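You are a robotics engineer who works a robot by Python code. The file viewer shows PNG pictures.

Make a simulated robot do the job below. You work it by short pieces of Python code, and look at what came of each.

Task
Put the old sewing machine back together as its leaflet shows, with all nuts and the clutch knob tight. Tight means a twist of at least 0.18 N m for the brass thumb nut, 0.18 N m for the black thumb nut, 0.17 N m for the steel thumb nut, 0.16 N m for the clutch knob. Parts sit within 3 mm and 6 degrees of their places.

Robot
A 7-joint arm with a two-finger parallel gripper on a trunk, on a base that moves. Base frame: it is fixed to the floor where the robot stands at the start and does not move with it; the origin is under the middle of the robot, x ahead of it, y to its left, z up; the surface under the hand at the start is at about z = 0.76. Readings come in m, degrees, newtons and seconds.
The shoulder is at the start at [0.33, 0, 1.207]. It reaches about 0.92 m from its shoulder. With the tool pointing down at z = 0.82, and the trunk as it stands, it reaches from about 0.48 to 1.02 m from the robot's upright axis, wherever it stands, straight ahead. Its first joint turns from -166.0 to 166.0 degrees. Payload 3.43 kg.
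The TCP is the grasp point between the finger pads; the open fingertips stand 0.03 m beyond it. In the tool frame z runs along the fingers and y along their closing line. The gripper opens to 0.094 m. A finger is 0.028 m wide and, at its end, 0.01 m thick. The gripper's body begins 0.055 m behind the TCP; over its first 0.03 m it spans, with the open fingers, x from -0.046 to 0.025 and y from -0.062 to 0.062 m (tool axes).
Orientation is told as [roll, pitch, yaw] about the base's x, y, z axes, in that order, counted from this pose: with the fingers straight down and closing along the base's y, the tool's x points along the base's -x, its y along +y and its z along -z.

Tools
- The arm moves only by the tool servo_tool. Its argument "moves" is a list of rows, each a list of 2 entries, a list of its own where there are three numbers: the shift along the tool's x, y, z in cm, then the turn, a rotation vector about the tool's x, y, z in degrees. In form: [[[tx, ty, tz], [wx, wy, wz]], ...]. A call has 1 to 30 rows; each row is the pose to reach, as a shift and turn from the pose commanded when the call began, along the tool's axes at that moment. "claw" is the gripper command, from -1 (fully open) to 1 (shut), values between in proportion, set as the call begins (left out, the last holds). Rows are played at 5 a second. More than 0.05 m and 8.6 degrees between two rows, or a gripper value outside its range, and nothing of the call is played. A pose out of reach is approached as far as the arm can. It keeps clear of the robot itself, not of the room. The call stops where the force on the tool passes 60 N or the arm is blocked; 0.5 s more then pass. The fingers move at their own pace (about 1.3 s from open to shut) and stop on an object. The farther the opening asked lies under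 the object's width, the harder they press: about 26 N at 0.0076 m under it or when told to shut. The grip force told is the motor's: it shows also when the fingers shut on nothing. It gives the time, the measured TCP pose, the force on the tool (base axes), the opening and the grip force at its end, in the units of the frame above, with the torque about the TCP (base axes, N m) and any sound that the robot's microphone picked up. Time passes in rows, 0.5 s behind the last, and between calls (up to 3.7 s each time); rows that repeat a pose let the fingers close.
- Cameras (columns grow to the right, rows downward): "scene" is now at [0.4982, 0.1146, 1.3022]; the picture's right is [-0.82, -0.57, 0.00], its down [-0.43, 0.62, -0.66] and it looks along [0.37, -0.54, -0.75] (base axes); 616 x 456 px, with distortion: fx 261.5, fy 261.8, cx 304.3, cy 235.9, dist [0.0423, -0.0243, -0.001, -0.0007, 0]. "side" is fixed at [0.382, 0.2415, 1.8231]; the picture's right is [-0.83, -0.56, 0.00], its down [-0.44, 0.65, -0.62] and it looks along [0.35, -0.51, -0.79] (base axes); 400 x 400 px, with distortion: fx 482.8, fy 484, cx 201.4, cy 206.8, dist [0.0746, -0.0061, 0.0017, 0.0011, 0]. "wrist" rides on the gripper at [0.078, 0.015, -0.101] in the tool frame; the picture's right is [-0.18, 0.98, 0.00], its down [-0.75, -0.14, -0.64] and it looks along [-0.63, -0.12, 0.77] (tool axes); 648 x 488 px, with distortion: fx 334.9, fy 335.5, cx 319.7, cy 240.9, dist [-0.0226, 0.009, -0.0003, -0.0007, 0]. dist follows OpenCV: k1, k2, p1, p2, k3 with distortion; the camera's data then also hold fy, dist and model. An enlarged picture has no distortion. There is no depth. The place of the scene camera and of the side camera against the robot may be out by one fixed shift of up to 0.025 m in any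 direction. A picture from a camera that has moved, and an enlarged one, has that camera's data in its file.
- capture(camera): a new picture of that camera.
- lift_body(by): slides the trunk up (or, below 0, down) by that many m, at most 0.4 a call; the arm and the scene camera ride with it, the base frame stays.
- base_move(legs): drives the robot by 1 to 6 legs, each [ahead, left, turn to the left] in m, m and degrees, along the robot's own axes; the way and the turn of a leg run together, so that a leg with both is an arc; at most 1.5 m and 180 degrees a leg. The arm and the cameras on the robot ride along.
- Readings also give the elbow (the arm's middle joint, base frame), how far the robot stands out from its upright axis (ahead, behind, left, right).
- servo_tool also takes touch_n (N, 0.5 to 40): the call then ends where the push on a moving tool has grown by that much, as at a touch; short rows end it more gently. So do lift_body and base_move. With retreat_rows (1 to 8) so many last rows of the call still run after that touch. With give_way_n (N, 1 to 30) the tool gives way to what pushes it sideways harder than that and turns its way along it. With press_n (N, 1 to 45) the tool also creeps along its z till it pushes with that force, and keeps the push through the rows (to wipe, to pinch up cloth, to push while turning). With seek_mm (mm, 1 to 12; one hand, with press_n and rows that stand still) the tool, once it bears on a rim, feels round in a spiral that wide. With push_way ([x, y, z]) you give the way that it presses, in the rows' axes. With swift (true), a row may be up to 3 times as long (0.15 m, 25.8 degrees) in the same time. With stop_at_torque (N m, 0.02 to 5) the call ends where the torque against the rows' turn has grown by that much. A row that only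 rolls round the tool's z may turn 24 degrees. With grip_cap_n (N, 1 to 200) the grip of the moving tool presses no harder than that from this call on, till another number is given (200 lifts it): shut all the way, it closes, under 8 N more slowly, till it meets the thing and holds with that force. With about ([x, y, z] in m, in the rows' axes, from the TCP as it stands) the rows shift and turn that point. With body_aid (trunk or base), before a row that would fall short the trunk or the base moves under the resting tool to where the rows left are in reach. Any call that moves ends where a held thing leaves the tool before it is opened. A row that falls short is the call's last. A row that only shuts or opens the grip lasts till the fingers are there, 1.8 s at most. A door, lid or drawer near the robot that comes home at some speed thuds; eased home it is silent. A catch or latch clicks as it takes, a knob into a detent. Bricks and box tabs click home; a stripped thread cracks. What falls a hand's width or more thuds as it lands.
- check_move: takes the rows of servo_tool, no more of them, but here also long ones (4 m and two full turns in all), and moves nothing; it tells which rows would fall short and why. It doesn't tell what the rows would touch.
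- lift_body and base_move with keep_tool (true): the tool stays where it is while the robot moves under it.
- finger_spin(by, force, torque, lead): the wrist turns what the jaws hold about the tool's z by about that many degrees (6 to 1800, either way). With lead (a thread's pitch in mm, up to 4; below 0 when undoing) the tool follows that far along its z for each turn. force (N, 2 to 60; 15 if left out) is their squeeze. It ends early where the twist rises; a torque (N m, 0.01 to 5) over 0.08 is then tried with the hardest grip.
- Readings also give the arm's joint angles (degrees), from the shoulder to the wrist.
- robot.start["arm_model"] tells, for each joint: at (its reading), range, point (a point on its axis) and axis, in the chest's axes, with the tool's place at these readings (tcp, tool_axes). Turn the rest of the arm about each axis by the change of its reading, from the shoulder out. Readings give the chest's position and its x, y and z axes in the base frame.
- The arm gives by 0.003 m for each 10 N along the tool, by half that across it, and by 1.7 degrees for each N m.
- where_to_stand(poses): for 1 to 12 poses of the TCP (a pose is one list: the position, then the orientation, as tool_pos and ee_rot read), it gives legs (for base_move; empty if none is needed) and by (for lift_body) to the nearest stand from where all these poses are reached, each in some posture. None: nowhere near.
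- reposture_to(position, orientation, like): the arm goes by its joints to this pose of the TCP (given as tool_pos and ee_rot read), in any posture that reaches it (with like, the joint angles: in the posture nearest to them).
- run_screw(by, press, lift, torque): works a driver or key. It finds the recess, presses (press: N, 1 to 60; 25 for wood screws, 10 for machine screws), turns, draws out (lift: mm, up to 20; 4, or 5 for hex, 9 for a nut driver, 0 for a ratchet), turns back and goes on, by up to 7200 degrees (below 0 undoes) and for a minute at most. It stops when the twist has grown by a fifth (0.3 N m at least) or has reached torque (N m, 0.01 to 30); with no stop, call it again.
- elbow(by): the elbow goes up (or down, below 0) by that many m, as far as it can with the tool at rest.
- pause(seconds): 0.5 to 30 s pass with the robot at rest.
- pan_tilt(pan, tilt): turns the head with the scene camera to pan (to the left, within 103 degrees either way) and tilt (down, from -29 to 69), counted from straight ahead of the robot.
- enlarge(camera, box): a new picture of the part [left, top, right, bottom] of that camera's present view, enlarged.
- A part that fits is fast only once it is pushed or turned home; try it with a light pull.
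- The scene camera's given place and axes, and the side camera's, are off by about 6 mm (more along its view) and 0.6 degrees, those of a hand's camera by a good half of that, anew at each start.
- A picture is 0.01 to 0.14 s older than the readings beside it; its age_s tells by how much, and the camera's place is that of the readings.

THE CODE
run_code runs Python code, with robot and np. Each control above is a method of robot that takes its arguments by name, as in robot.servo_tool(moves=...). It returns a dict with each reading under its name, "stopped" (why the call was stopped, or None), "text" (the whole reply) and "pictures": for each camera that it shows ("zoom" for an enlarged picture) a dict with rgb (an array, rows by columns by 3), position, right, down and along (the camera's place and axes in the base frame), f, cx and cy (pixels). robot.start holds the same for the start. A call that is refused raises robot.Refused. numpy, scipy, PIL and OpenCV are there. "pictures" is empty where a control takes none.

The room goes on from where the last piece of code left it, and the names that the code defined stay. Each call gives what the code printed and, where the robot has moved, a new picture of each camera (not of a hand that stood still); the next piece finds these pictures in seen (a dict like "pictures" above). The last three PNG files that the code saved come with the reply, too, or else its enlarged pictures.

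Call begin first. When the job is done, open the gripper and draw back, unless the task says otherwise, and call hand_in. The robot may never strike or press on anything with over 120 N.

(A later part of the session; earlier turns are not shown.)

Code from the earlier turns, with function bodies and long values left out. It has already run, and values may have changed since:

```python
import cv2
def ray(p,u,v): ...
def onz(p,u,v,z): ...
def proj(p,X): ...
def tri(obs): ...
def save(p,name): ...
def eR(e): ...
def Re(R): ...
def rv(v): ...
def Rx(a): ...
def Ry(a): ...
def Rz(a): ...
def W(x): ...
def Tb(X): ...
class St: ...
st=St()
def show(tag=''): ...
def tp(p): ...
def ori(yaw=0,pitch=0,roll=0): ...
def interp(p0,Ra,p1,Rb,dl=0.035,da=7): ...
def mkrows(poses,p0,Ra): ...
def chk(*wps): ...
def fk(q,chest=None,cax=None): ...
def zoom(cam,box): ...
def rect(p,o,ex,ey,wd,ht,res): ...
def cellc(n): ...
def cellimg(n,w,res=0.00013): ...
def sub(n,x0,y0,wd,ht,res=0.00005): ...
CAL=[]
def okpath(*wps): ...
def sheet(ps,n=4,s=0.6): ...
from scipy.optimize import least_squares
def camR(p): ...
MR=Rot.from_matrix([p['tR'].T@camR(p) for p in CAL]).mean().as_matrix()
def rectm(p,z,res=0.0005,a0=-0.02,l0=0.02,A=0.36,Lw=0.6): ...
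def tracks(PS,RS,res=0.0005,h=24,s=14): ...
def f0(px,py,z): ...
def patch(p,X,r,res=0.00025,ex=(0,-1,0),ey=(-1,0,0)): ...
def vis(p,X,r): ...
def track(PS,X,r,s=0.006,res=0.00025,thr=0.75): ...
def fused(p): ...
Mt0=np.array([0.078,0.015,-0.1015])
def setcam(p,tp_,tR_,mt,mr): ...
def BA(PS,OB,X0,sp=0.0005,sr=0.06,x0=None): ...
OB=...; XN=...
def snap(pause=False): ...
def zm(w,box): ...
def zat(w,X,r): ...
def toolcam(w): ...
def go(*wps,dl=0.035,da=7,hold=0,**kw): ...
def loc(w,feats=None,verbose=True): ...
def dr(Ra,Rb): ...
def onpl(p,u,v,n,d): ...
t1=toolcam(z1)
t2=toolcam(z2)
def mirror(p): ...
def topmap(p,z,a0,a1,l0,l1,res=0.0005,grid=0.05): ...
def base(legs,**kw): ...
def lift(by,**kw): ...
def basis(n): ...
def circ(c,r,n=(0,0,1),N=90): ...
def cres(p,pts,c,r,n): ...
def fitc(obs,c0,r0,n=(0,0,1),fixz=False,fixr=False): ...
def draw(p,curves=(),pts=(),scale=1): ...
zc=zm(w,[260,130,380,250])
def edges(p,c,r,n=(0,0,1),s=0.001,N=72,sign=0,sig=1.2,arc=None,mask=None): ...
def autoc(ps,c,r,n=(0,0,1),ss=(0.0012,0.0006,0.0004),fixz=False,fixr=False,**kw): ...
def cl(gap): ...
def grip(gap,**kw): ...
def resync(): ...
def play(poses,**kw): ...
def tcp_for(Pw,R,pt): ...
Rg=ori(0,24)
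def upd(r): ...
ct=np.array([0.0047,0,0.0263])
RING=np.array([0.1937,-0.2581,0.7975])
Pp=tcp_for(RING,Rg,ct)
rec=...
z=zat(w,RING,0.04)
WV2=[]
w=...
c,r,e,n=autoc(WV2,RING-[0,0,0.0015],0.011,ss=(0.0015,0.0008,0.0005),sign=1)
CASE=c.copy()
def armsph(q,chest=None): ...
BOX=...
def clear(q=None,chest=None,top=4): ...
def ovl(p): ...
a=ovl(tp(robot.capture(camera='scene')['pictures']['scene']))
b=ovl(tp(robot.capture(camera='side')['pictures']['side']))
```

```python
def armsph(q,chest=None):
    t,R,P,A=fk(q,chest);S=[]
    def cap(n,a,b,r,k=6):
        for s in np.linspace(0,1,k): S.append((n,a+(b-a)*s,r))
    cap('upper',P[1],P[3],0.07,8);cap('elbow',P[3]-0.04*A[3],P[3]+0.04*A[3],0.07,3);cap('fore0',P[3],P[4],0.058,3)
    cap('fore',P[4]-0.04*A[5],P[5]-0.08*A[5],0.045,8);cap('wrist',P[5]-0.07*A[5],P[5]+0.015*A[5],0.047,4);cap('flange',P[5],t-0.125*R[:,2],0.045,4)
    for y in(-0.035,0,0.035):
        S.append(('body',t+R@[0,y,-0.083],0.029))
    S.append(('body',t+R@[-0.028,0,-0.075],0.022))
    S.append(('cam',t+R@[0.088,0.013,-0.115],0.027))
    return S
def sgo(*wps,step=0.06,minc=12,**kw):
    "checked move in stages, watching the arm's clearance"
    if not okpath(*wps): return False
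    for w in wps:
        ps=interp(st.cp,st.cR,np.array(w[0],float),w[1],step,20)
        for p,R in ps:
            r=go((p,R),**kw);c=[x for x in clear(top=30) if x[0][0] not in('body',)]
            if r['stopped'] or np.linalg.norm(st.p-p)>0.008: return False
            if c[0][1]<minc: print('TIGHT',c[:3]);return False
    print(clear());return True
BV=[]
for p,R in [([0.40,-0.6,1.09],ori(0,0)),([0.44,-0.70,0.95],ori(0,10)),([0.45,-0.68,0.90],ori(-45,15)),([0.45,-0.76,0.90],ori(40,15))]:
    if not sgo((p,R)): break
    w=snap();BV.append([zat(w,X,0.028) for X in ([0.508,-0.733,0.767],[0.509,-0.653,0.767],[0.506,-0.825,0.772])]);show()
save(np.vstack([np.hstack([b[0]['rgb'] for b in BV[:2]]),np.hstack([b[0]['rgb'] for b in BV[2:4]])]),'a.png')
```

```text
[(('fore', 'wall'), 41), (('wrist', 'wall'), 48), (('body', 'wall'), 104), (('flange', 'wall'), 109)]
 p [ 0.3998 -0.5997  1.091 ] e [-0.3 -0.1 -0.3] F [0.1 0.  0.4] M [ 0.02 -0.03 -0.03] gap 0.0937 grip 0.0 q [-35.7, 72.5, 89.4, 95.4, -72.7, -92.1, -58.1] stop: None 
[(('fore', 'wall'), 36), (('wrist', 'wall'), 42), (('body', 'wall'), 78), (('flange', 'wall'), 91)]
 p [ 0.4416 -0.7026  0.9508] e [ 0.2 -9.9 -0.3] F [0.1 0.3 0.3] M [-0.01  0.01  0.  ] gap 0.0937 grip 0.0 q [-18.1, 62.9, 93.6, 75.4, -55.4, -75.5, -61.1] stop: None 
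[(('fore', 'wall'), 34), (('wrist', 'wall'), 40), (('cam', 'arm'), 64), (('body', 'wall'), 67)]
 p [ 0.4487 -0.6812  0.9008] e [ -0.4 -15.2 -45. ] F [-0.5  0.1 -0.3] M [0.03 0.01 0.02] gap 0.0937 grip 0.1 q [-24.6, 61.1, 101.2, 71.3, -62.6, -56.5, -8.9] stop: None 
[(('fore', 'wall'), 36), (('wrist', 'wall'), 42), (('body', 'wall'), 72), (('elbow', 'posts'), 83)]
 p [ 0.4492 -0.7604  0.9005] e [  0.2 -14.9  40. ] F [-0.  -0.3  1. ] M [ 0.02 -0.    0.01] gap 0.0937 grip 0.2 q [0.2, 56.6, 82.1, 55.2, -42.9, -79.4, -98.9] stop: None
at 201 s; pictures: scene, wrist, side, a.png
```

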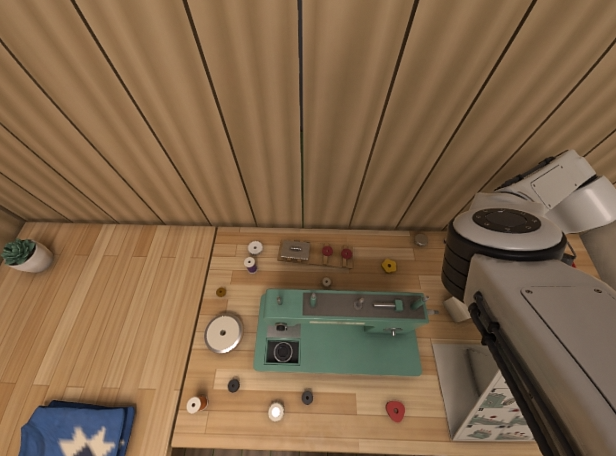

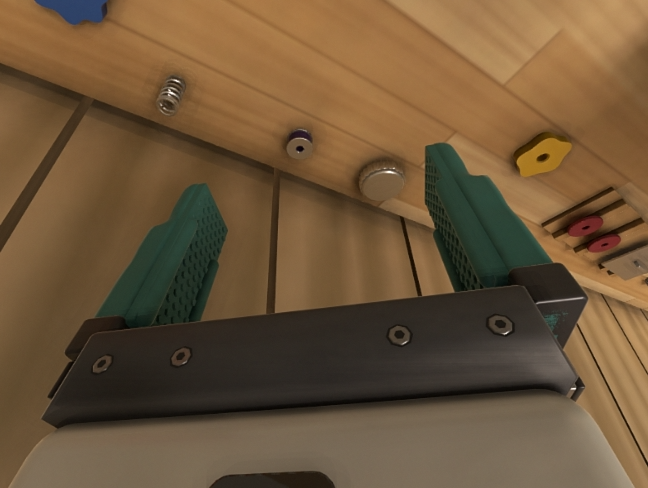

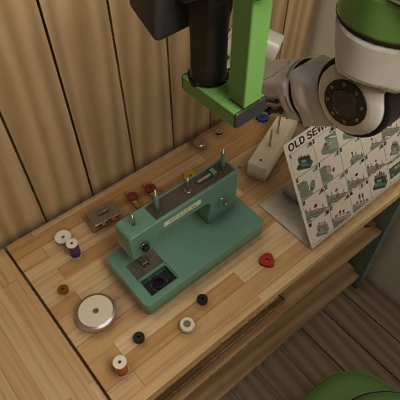

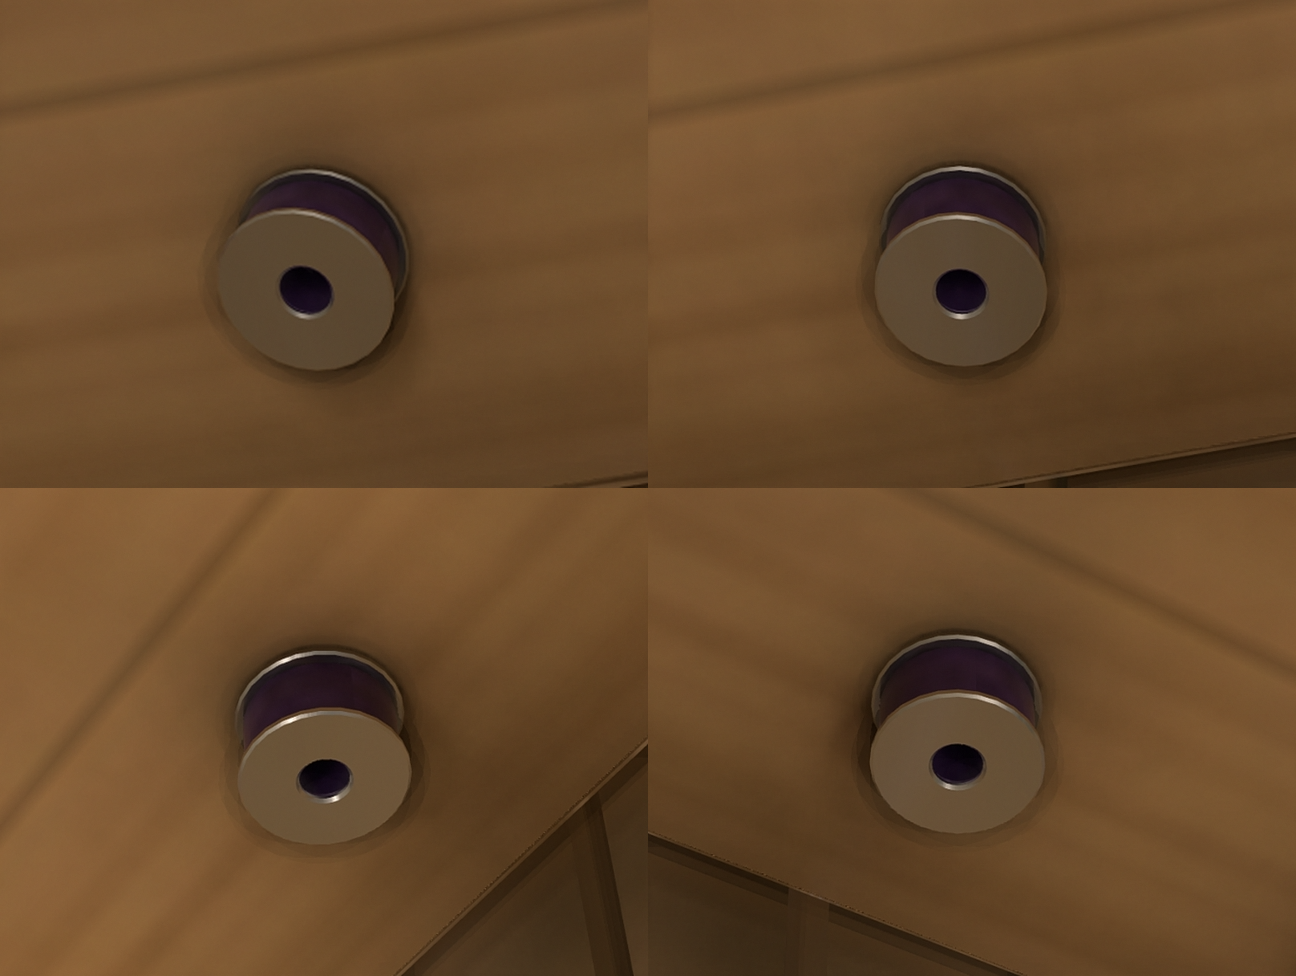

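```python
V=[b[0] for b in BV]
X,e=tri([(V[0],306,290),(V[1],313,291),(V[2],324,290),(V[3],310,276)]);print(X,e)
c,r,e,n=autoc(V,X,0.0102,ss=(0.0008,0.0005));print(c,r,e,n);BOB=c.copy()
save(np.hstack([draw(z,[circ(c,r),circ([c[0],c[1],0.7605],r)]) for z in V[2:]]),'a.png')
save(np.vstack([np.hstack([b[1]['rgb'] for b in BV[:2]]),np.hstack([b[1]['rgb'] for b in BV[2:4]])]),'b.png')
save(np.vstack([np.hstack([b[2]['rgb'] for b in BV[:2]]),np.hstack([b[2]['rgb'] for b in BV[2:4]])]),'c.png')
```

```text
[ 0.5099 -0.7348  0.7726] [0.6, 0.8, 0.5, 0.9]
[ 0.5095 -0.735   0.7724] 0.010200311367396218 0.128 [25, 27, 68, 37]
at 201 s; pictures: a.png, b.png, c.png
```

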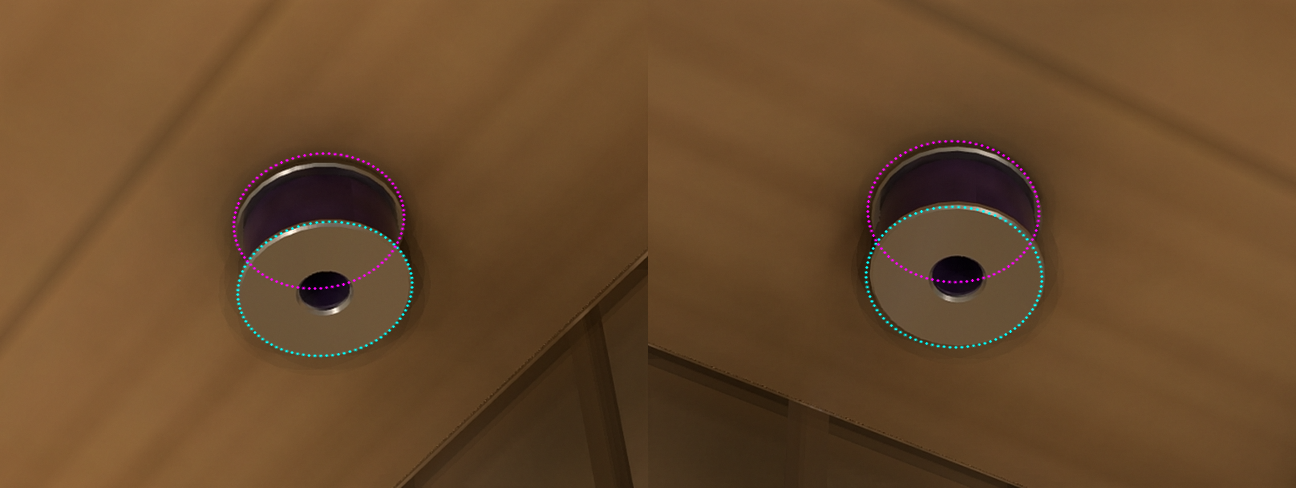

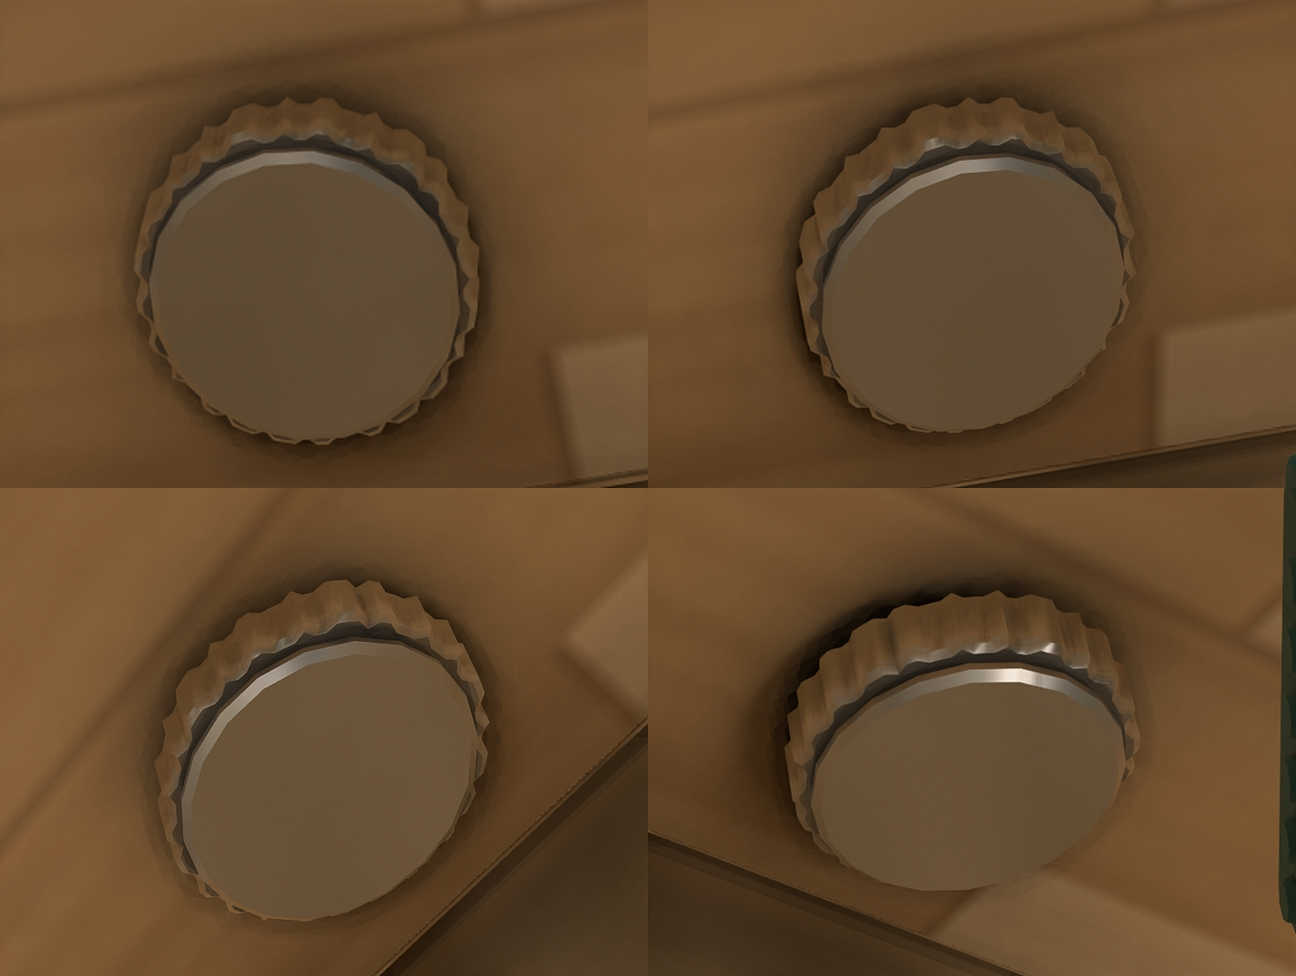

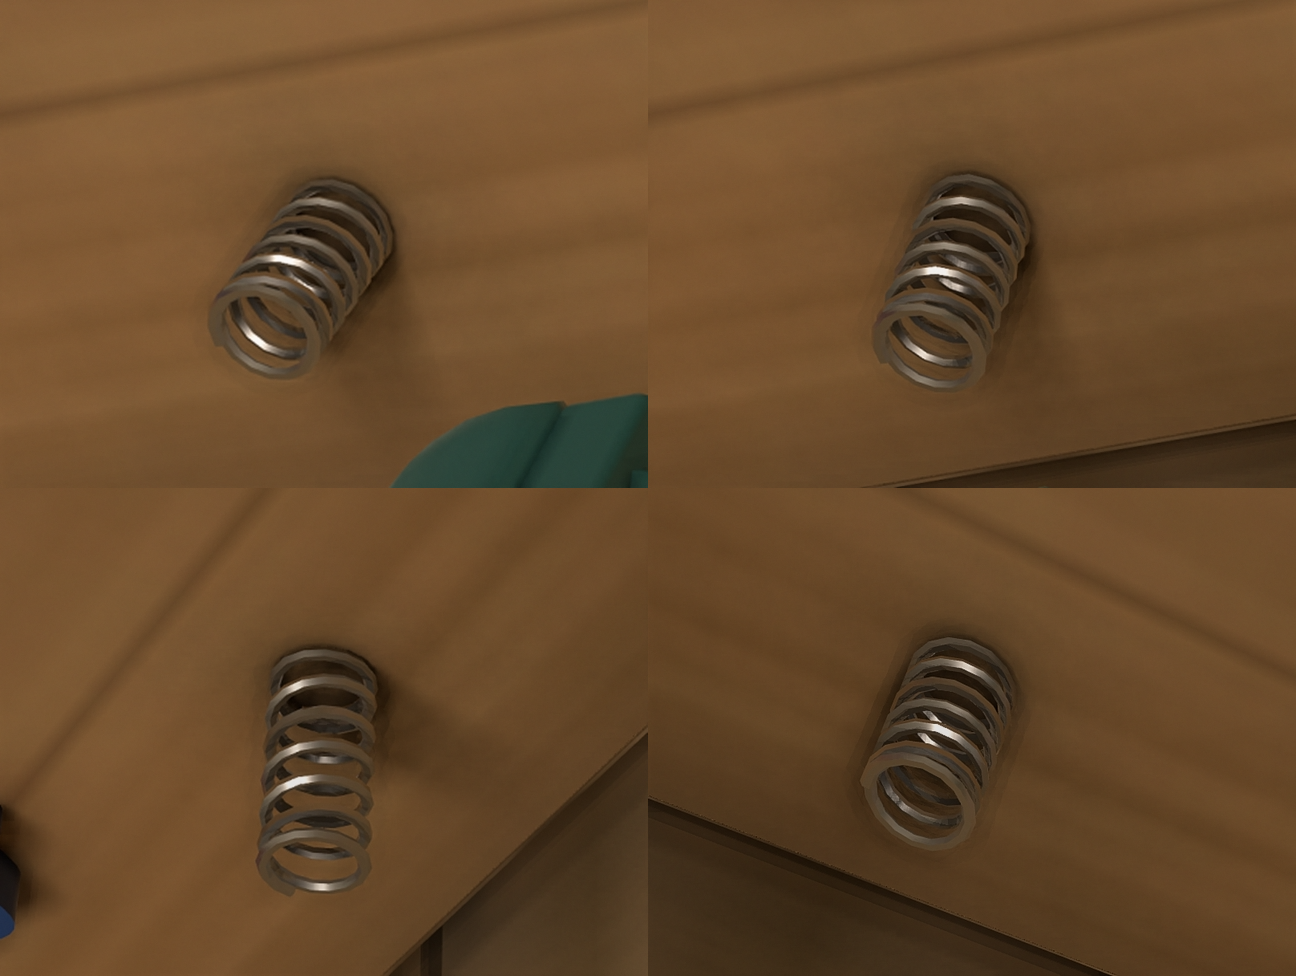

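```python
Pg=tcp_for([BOB[0],BOB[1],0.7668],Rg,[0.008,0,0.03]);print(Pg)
if sgo(([0.47,-0.735,0.88],ori(0,24)),(Pg+[0,0,0.04],Rg),claw=cl(0.034)):
    for dz in (0.028,0.02,0.013):
        go((Pg+[0,0,dz],Rg));print(((st.fp-Pg)*1e3).round(1),dr(st.fR,Rg).round(2))
    w=snap();z=zat(w,BOB,0.03);show();print(clear())
    print(autoc([z],BOB,0.0102,fixz=True,fixr=True))
    save(draw(z,[circ(BOB,0.0102)]),'a.png')
```

```text
[ 0.5046 -0.735   0.7975]
[(('fore', 'wall'), 25), (('cam', 'cpins'), 27), (('wrist', 'wall'), 31), (('body', 'wall'), 33)]
[ 1.5  1.  27.2] [0.13 0.05 0.25]
[ 0.9 -0.1 20. ] [0.12 0.12 0.23]
[ 0.   0.5 13.7] [0.17 0.07 0.25]
 p [ 0.5042 -0.7348  0.811 ] e [  0.3 -23.9   0.2] F [ 0.  -0.4  0.5] M [ 0.01  0.01 -0.04] gap 0.0334 grip 0.0 q [1.9, 53.1, 87.7, 37.2, -41.4, -47.4, -57.2] stop: None 
[(('cam', 'cpins'), 14), (('fore', 'wall'), 29), (('wrist', 'wall'), 34), (('body', 'wall'), 35)]
(array([ 0.5104, -0.7353,  0.7724]), 0.0102, 0.109, [67])
at 207 s; pictures: scene, wrist, side, a.png
```

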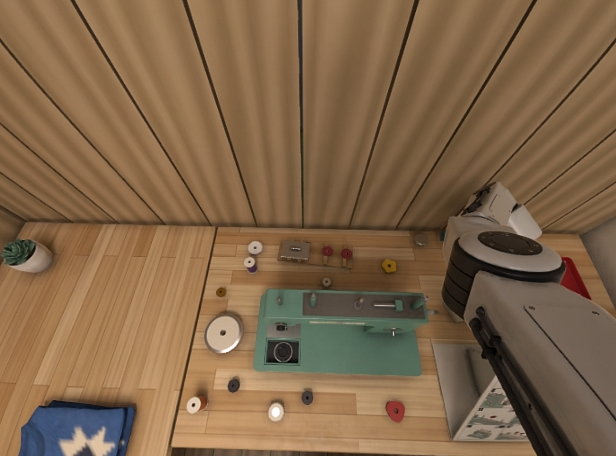

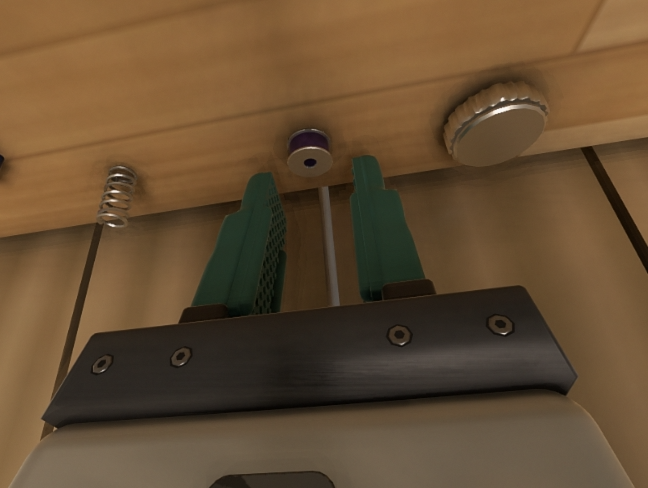

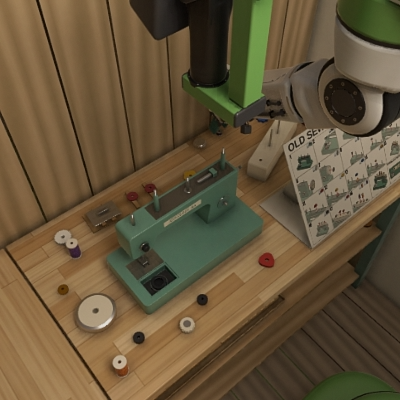

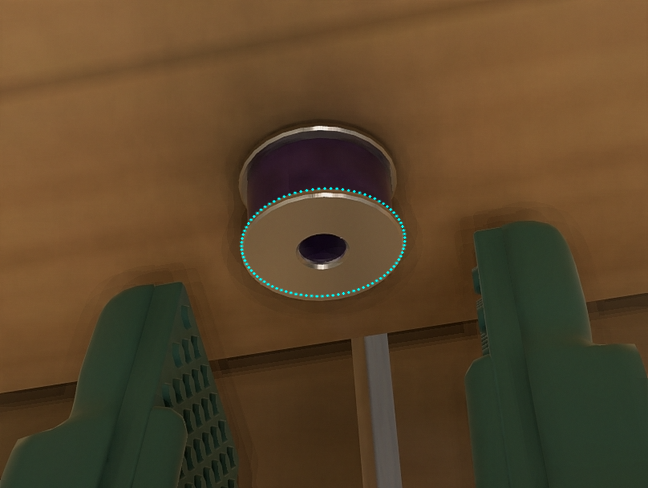

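```python
def pick(Pg,R,up=0.05,cap=None,tn=4):
    go((Pg,R),dl=0.003,touch_n=tn);print('at',((st.fp-Pg)*1e3).round(1))
    grip(None,**({'grip_cap_n':cap} if cap else {}));show('grip');gp,gR=st.fp.copy(),st.fR.copy()
    go((st.cp+[0,0,up],None),dl=0.012);show('up')
    return gp,gR
gp,gR=pick(Pg,Rg)
ct=gR.T@(BOB-gp);ct[1]=0;nt=gR.T@np.array([0,0,1.]);print(ct,nt)
w=snap();z=toolcam(zat(w,st.fp+st.fR@ct,0.018))
res=autoc([z],ct,0.0102,nt,fixz=True,fixr=True);print(res)
save(draw(z,[circ(res[0],0.0102,nt),circ(res[0]-0.0112*nt,0.0102,nt)],scale=1.5),'a.png')
```

```text
at [-0.5 -0.1  1.4]
grip p [ 0.5043 -0.735   0.7979] e [ -0.  -23.9  -0.5] F [-0.3  0.2  0.7] M [-0.03 -0.01  0.01] gap 0.0188 grip 25.9 q [4.4, 52.2, 85.9, 32.4, -42.2, -44.6, -54.7] stop: None 
up p [ 0.5056 -0.7338  0.8477] e [  0.1 -23.9  -0.5] F [ 0.6 -0.6  0. ] M [ 0.02  0.01 -0.02] gap 0.0188 grip 26.0 q [-3.9, 56.1, 91.3, 49.0, -41.3, -53.9, -60.7] stop: None 
[0.0066 0.     0.0251] [-0.4057 -0.0002 -0.914 ]
(array([0.0068, 0.0001, 0.025 ]), 0.0102, 0.155, [49])
at 210 s; pictures: scene, wrist, side, a.png
```

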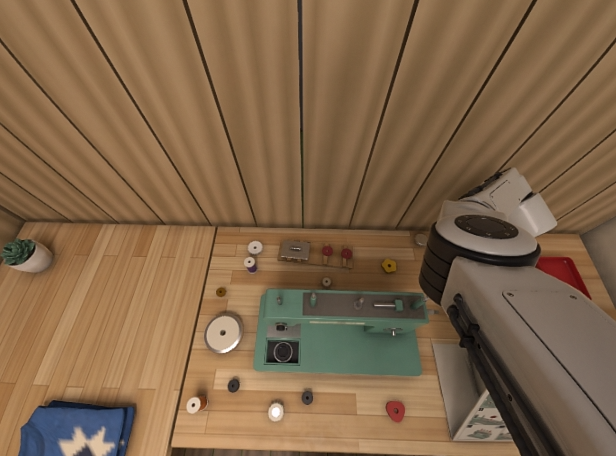

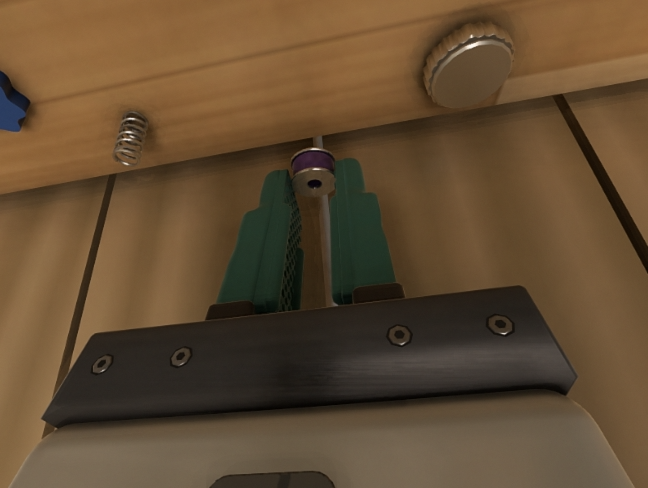

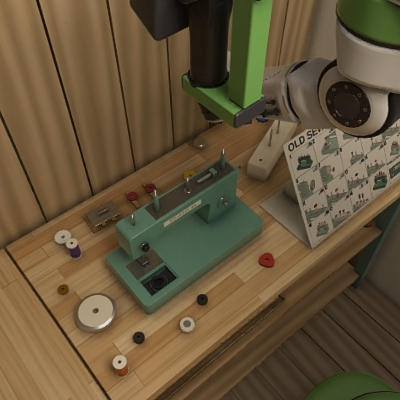

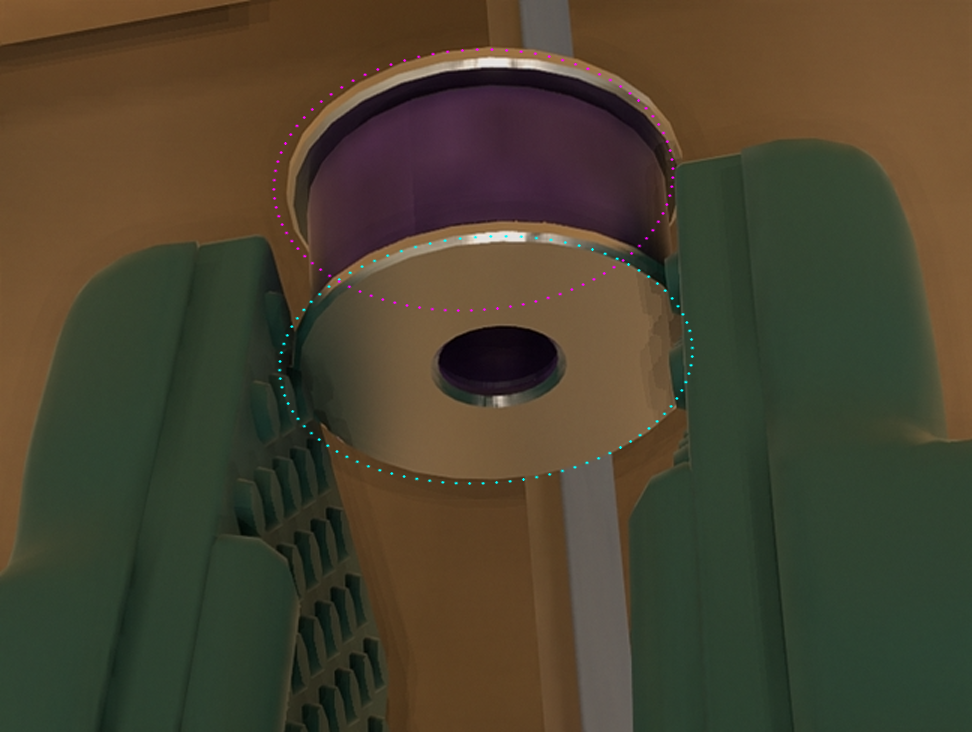

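```python
def camray(p,u,v):
    o,d=ray(p,u,v);return camR(p).T@d
dB=camray(z,499/1.5,366/1.5);dF=camray(toolcam(zc),932-648,628-488)
dL1,dL2=camray(t1,305,113),camray(t1,411,343);dR1,dR2=camray(t2,850-648,103),camray(t2,847-648,386)
def BA2(PS,OB,X0,sp=0.0005,sr=0.06):
    n=len(PS);F=[fused(p) for p in PS];names=list(OB)
    def cams(x):
        mt=Mt0+x[:3]*1e-3;mr=MR@rv(x[3:6])
        return [setcam(PS[j],F[j][0]+x[6+6*j:9+6*j]*1e-3,rv(x[9+6*j:12+6*j])@F[j][1],mt,mr) for j in range(n)]
    byc=[[(k,uv) for k,nm in enumerate(names) for jj,uv in OB[nm] if jj==j] for j in range(n)]
    def extra(x):
        mt=Mt0+x[:3]*1e-3;mr=MR@rv(x[3:6])
        at=lambda d,z:(mt+mr@d*(z-mt[2])/(mr@d)[2])*1e3
        L1,L2,R1,R2=[at(d,0.03) for d in(dL1,dL2,dR1,dR2)]
        return np.array([at(dB,0.025)[1]/0.15,(L1[1]+L2[1]+R1[1]+R2[1])/4/0.15,(L1[0]+L2[0]+R1[0]+R2[0])/4/0.25]),(L1,L2,R1,R2)
    def res(x):
        cs=cams(x);P=x[6+6*n:].reshape(-1,3)*1e-3;o=[]
        for j in range(n):
            if byc[j]: o.append(((proj(cs[j],P[[k for k,uv in byc[j]]]).reshape(-1,2)-np.array([uv for k,uv in byc[j]]))/0.15).ravel())
        d=x[6:6+6*n].reshape(n,6);o.append((d[:,:3]/(sp*1e3)).ravel());o.append((d[:,3:]/sr).ravel());o.append(x[:3]/4);o.append(x[3:6]/0.5)
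        o.append(extra(x)[0]);o.append([(np.mean([P[names.index(k)][2] for k in('J1','J2','J3','J4','J5')])-0.7603)/0.0004])
        return np.concatenate(o)
    x=np.concatenate([np.zeros(6+6*n),np.array([X0[k] for k in names]).ravel()*1e3])
    s=least_squares(res,x,loss='soft_l1',f_scale=2);cov=np.linalg.inv(s.jac.T@s.jac)
    print('mount',s.x[:6].round(2),'+-',np.sqrt(np.diag(cov))[:6].round(2),extra(s.x))
    return s.x,cams(s.x),dict(zip(names,s.x[6+6*n:].reshape(-1,3)*1e-3))
x2,PS2,XN2=BA2(CAL,OB,XN)
sh=np.mean([XN2[k]-XN[k] for k in('c1','c2','c3','c4','c5','c6')],0);print(sh)
PS,XN=PS2,XN2;MtC=Mt0+x2[:3]*1e-3;MRC=MR@rv(x2[3:6]);CASE=CASE+sh;print(CASE)
for k in('n1','n2','dial','red','wheel','spool'): XN.pop(k) if False else None
z=toolcam(z);cB=onpl(z,499/1.5,366/1.5,nt,nt@ct);print(cB)
```

```text
mount [ 1.49  2.19  1.2  -0.3  -0.38 -0.31] +- [0.28 0.21 0.5  0.05 0.07 0.08] (array([ 2.2579,  0.1657, -1.4656]), (array([ 13.6491, -47.98  ,  30.    ]), array([-13.6886, -48.0753,  30.    ]), array([13.8848, 47.9903, 30.    ]), array([-15.311 ,  48.1644,  30.    ])))
[-0.0001 -0.0003 -0.0004]
[ 0.1934 -0.2582  0.7964]
[0.0074 0.0004 0.0247]
at 210 s; pictures: none, as the robot has not moved
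```

```python
ct=np.array([0.0073,0.0003,0.0247])
def carry(*wps,**kw):
    return sgo(*wps,step=0.12,**kw)
ok=carry(([0.46,-0.72,0.95],Rg),([0.42,-0.66,1.10],ori(0,12)),([0.25,-0.42,1.10],ori(0,5)));show()
if ok:
    base([[-0.17,0,0]],keep_tool=True)
    Pp=tcp_for([CASE[0],CASE[1],0.8025],Rg,ct);print(Pp)
    ok=carry(([0.13,-0.27,1.08],ori(0,5)),([0.13,-0.258,0.92],Rg),(Pp+[0,0,0.04],Rg));show()
if ok:
    for dz in (0.03,0.022,0.016):
        go((Pp+[0,0,dz],Rg),touch_n=4);print(((st.fp-Pp)*1e3).round(1),dr(st.fR,Rg).round(2))
    w=snap();z=zat(w,CASE+[0,0,0.008],0.035)
    save(draw(z,[circ(CASE,0.011),circ(CASE+[0,0,0.0008],0.0178),circ(st.fp+st.fR@ct,0.0102)],rec,1.5),'a.png')
```

```text
[(('body', 'posts'), 130), (('flange', 'posts'), 156), (('cam', 'posts'), 186), (('body', 'arm'), 193)]
 p [ 0.2521 -0.4221  1.0974] e [-0.2 -5.2  0.2] F [0.2 0.4 0.8] M [ 0.01  0.   -0.01] gap 0.0186 grip 25.8 q [-76.7, 78.1, 101.1, 129.6, -69.7, -85.9, -53.6] stop: None 
chest [-0.2256 -0.4881  1.4058] [0.0036, -0.2243, -14.6] None
[ 0.19   -0.2585  0.828 ]
[(('body', 'arm'), 34), (('body', 'posts'), 59), (('flange', 'arm'), 60), (('flange', 'posts'), 82)]
 p [ 0.1886 -0.2572  0.8688] e [  0.1 -24.1  -0.1] F [-0.3 -0.2  0.1] M [-0.02 -0.01  0.  ] gap 0.0186 grip 25.5 q [-89.3, 56.8, 110.7, 85.0, -52.3, -46.2, -9.7] stop: None 
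[ 0.2  2.  30.8] [-0.01 -0.06 -0.14]
[ 0.1 -1.8 22. ] [-0.02 -0.11 -0.17]
[ 0.1 -0.1 17.7] [-0.04 -0.14 -0.09]
at 229 s; pictures: scene, wrist, side, a.png
```

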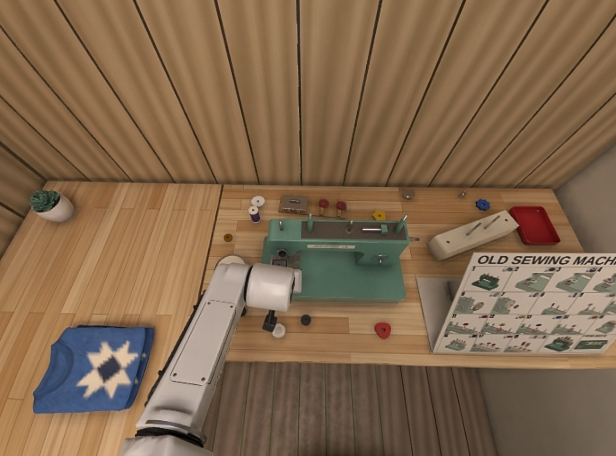

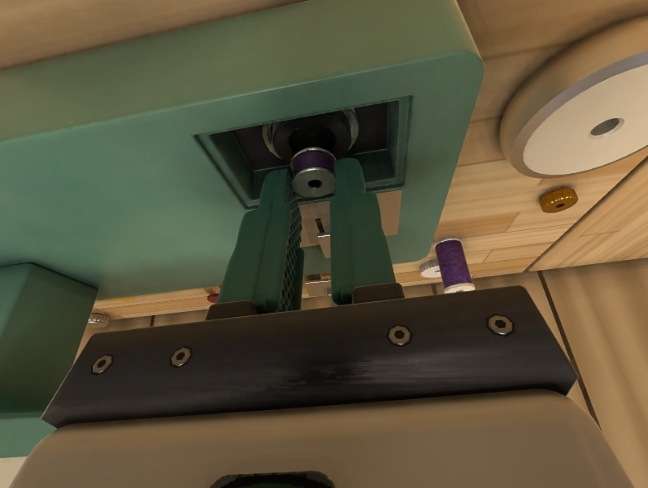

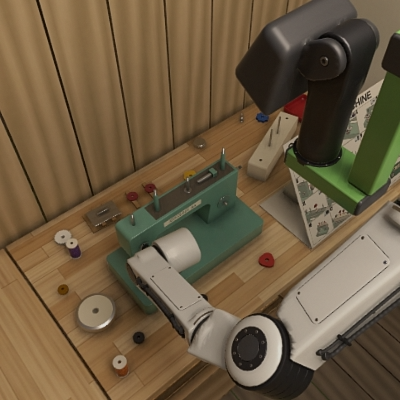

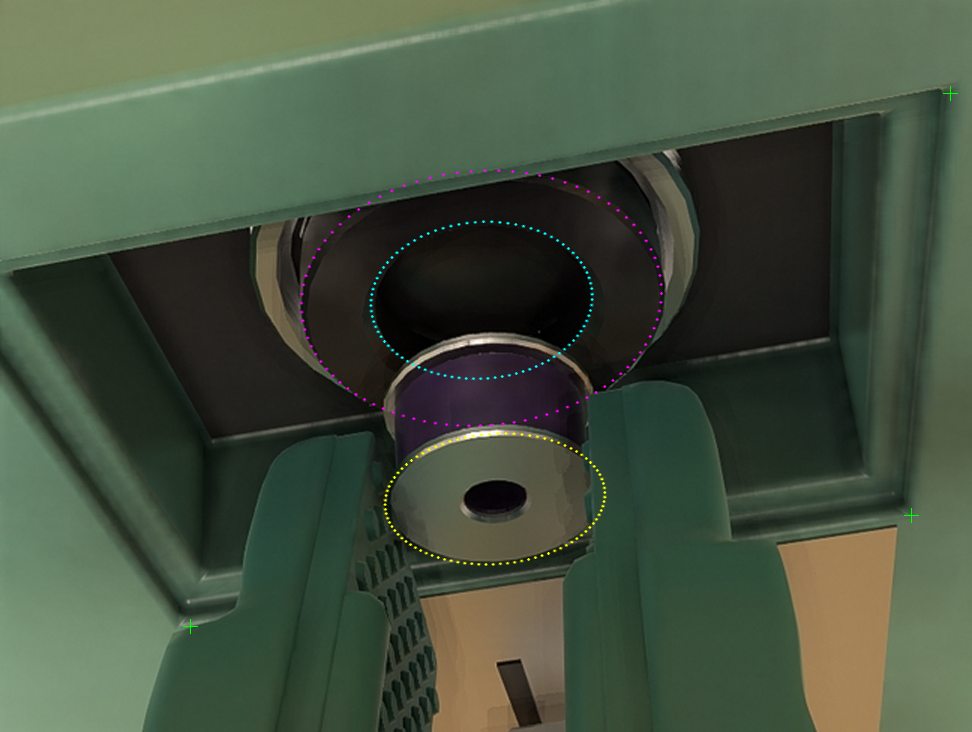

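```python
go((Pp+[0,0,0.009],Rg),dl=0.002,touch_n=4);print(((st.fp-Pp)*1e3).round(1))
go((Pp+[0,0,-0.002],Rg),dl=0.001,touch_n=4);print(((st.fp-Pp)*1e3).round(1));show()
w=snap();z=zat(w,CASE+[0,0,0.004],0.025)
save(draw(z,[circ(CASE,0.011),circ(st.fp+st.fR@ct,0.0102)],rec,1.5),'a.png')
```

```text
[0.8 0.5 9.3]
STOPPED stopped in row 6: the force on the tool changed by as much a
[ 1.  -0.   7.7]
 p [ 0.1912 -0.259   0.8354] e [  0.  -24.   -0.1] F [0.  0.3 0.2] M [-0.02  0.01 -0.04] gap 0.0186 grip 25.8 q [-87.6, 53.8, 111.0, 79.2, -51.9, -42.8, -7.1] stop: stopped in row 6: the force on the tool changed by as much as was asked; the commanded pose now lies on the row's line, as far along as the tool got
at 232 s; pictures: scene, wrist, side, a.png
```

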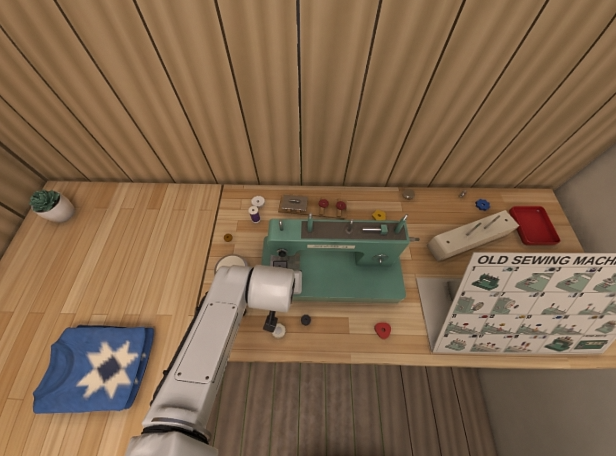

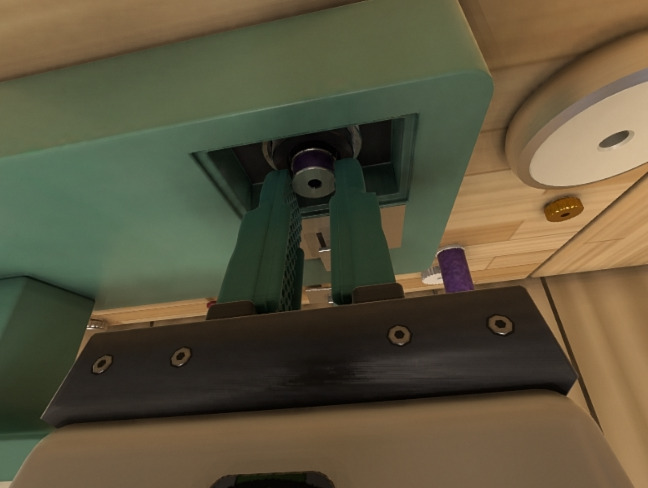

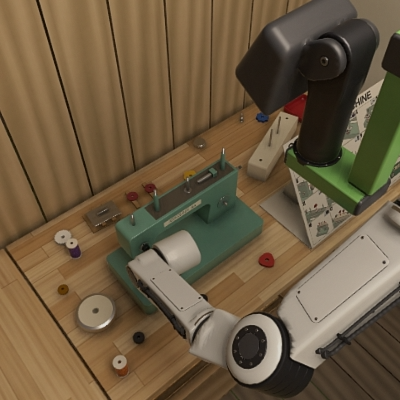

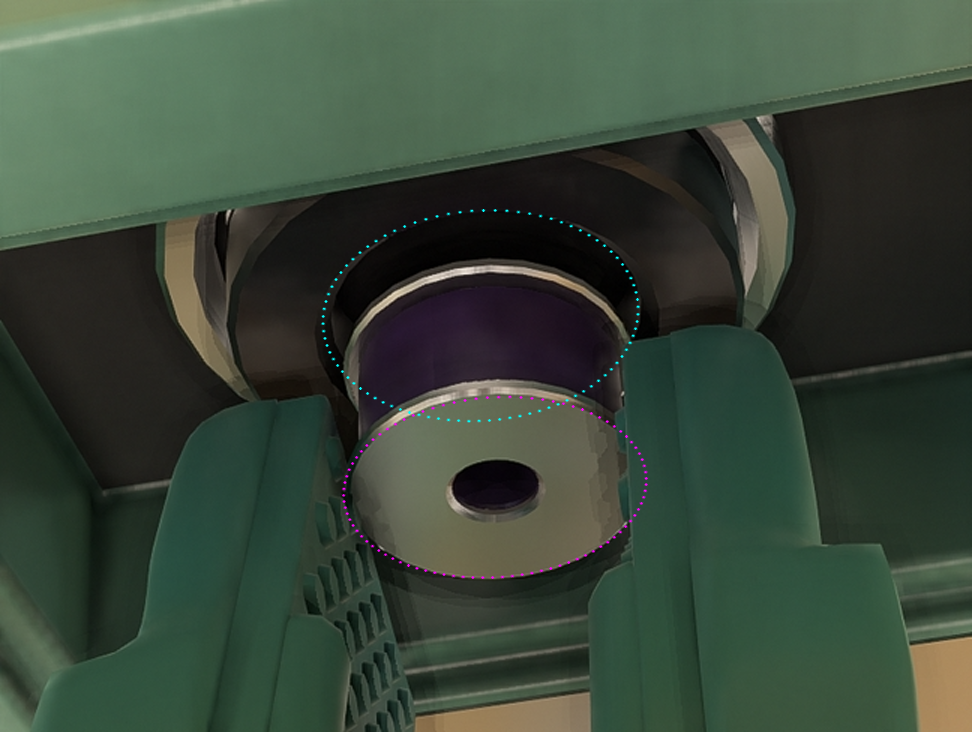

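```python
res=autoc([z],CASE,0.011,fixz=True,fixr=True,sign=1,arc=([-1,0,0],0.1),ss=(0.001,0.0006));print(res,st.fp+st.fR@ct, st.cp-Pp)
go((Pp+[-0.0008,0,0.0095],Rg));print(((st.fp-Pp)*1e3).round(1))
go((Pp+[-0.0008,0,-0.002],Rg),dl=0.001,touch_n=4);print(((st.fp-Pp)*1e3).round(1));show()
w=snap();z=zat(w,CASE+[0,0,0.004],0.025)
save(draw(z,[circ(CASE,0.011),circ(st.fp+st.fR@ct,0.0102)],rec,1.5),'a.png')
```

```text
(array([ 0.1936, -0.2578,  0.7964]), 0.011, 0.092, [33]) [ 0.1943 -0.2582  0.8102] [ 0.001  -0.      0.0077]
[-1.  -0.4 10.4]
STOPPED stopped in row 9: the force on the tool changed by as much a
[-1.6 -0.6  3. ]
 p [ 0.1882 -0.2592  0.8307] e [  0.  -24.    0.4] F [0.2 0.6 1.8] M [ 0.01 -0.01 -0.01] gap 0.0186 grip 26.0 q [-87.8, 53.2, 111.1, 78.7, -51.4, -42.5, -7.4] stop: stopped in row 9: the force on the tool changed by as much as was asked; the commanded pose now lies on the row's line, as far along as the tool got
at 234 s; pictures: scene, wrist, side, a.png
```

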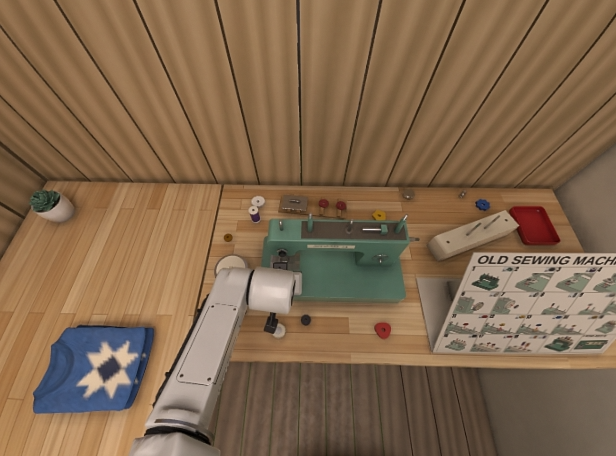

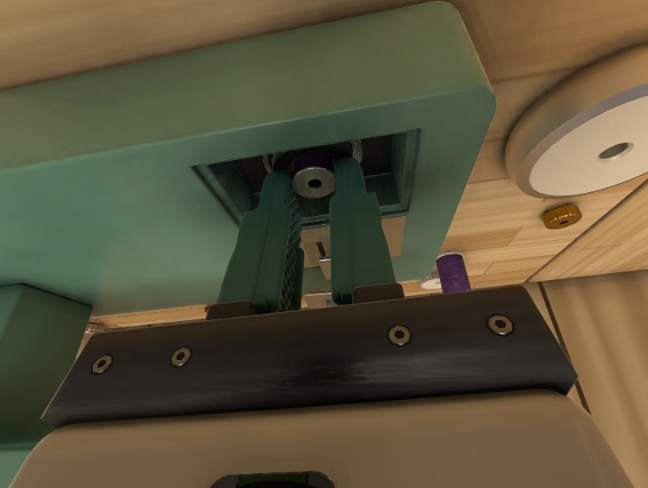

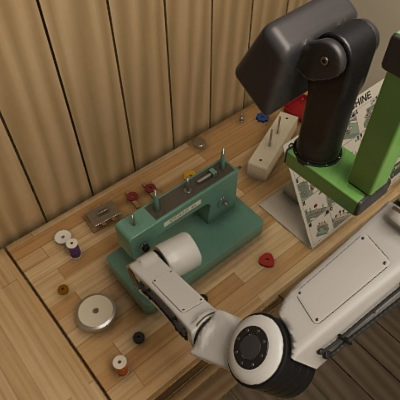

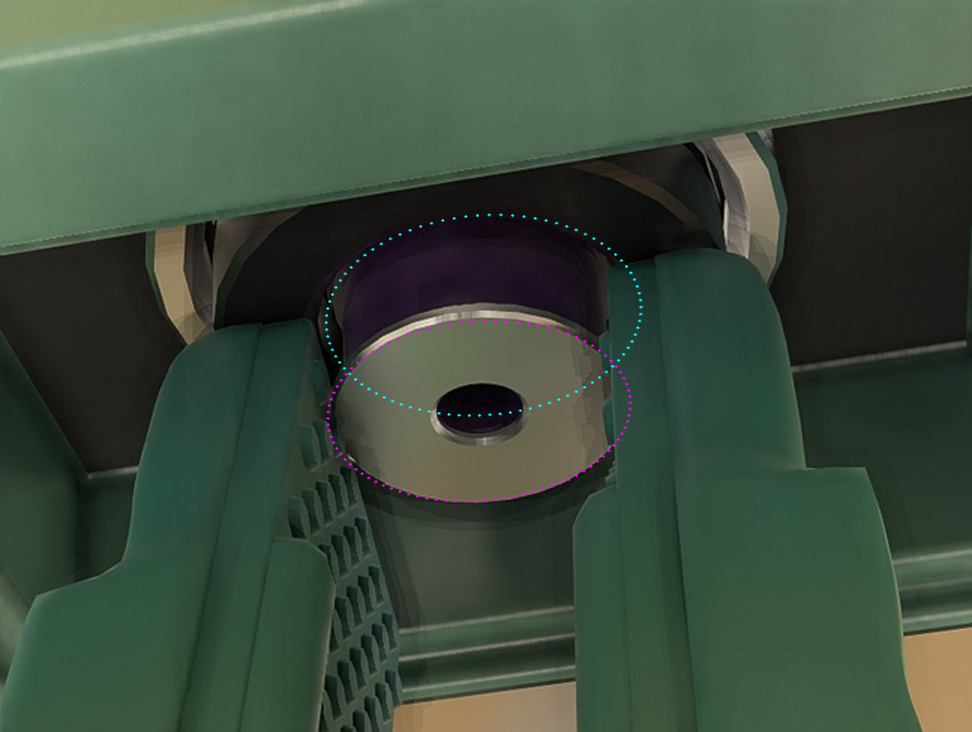

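```python
go((st.cp+[0.0005,0,0.0008],Rg));grip(0.032);show()
go((st.cp+[-0.005,0,0.04],Rg),dl=0.01)
WV3=[]
for p,R in [([0.15,-0.26,0.92],ori(0,0)),([0.13,-0.25,0.93],ori(60,0)),([0.13,-0.27,0.93],ori(-60,0))]:
    if okpath((p,R)):
        go((p,R),claw=-1,hold=2);w=loc(snap());print(w['n']);WV3.append(zat(w,[0.194,-0.258,0.798],0.03))
save(np.hstack([draw(z,[circ([CASE[0],CASE[1],0.801],0.0102)]) for z in WV3[:2]]),'a.png')
print(autoc(WV3,[CASE[0],CASE[1],0.801],0.0102,ss=(0.002,0.001,0.0005),sign=-1))
```

```text
p [ 0.1892 -0.2578  0.8318] e [ -0.1 -23.9  -0.1] F [-0.2  0.3  0.2] M [-0.02 -0.05  0.01] gap 0.0316 grip 0.1 q [-87.8, 53.6, 111.2, 78.6, -52.3, -42.4, -6.4] stop: None 
6
6
4
(array([ 0.1938, -0.258 ,  0.8028]), np.float64(0.010228825741384619), 0.091, [72, 72, 72])
at 245 s; pictures: scene, wrist, side, a.png
```

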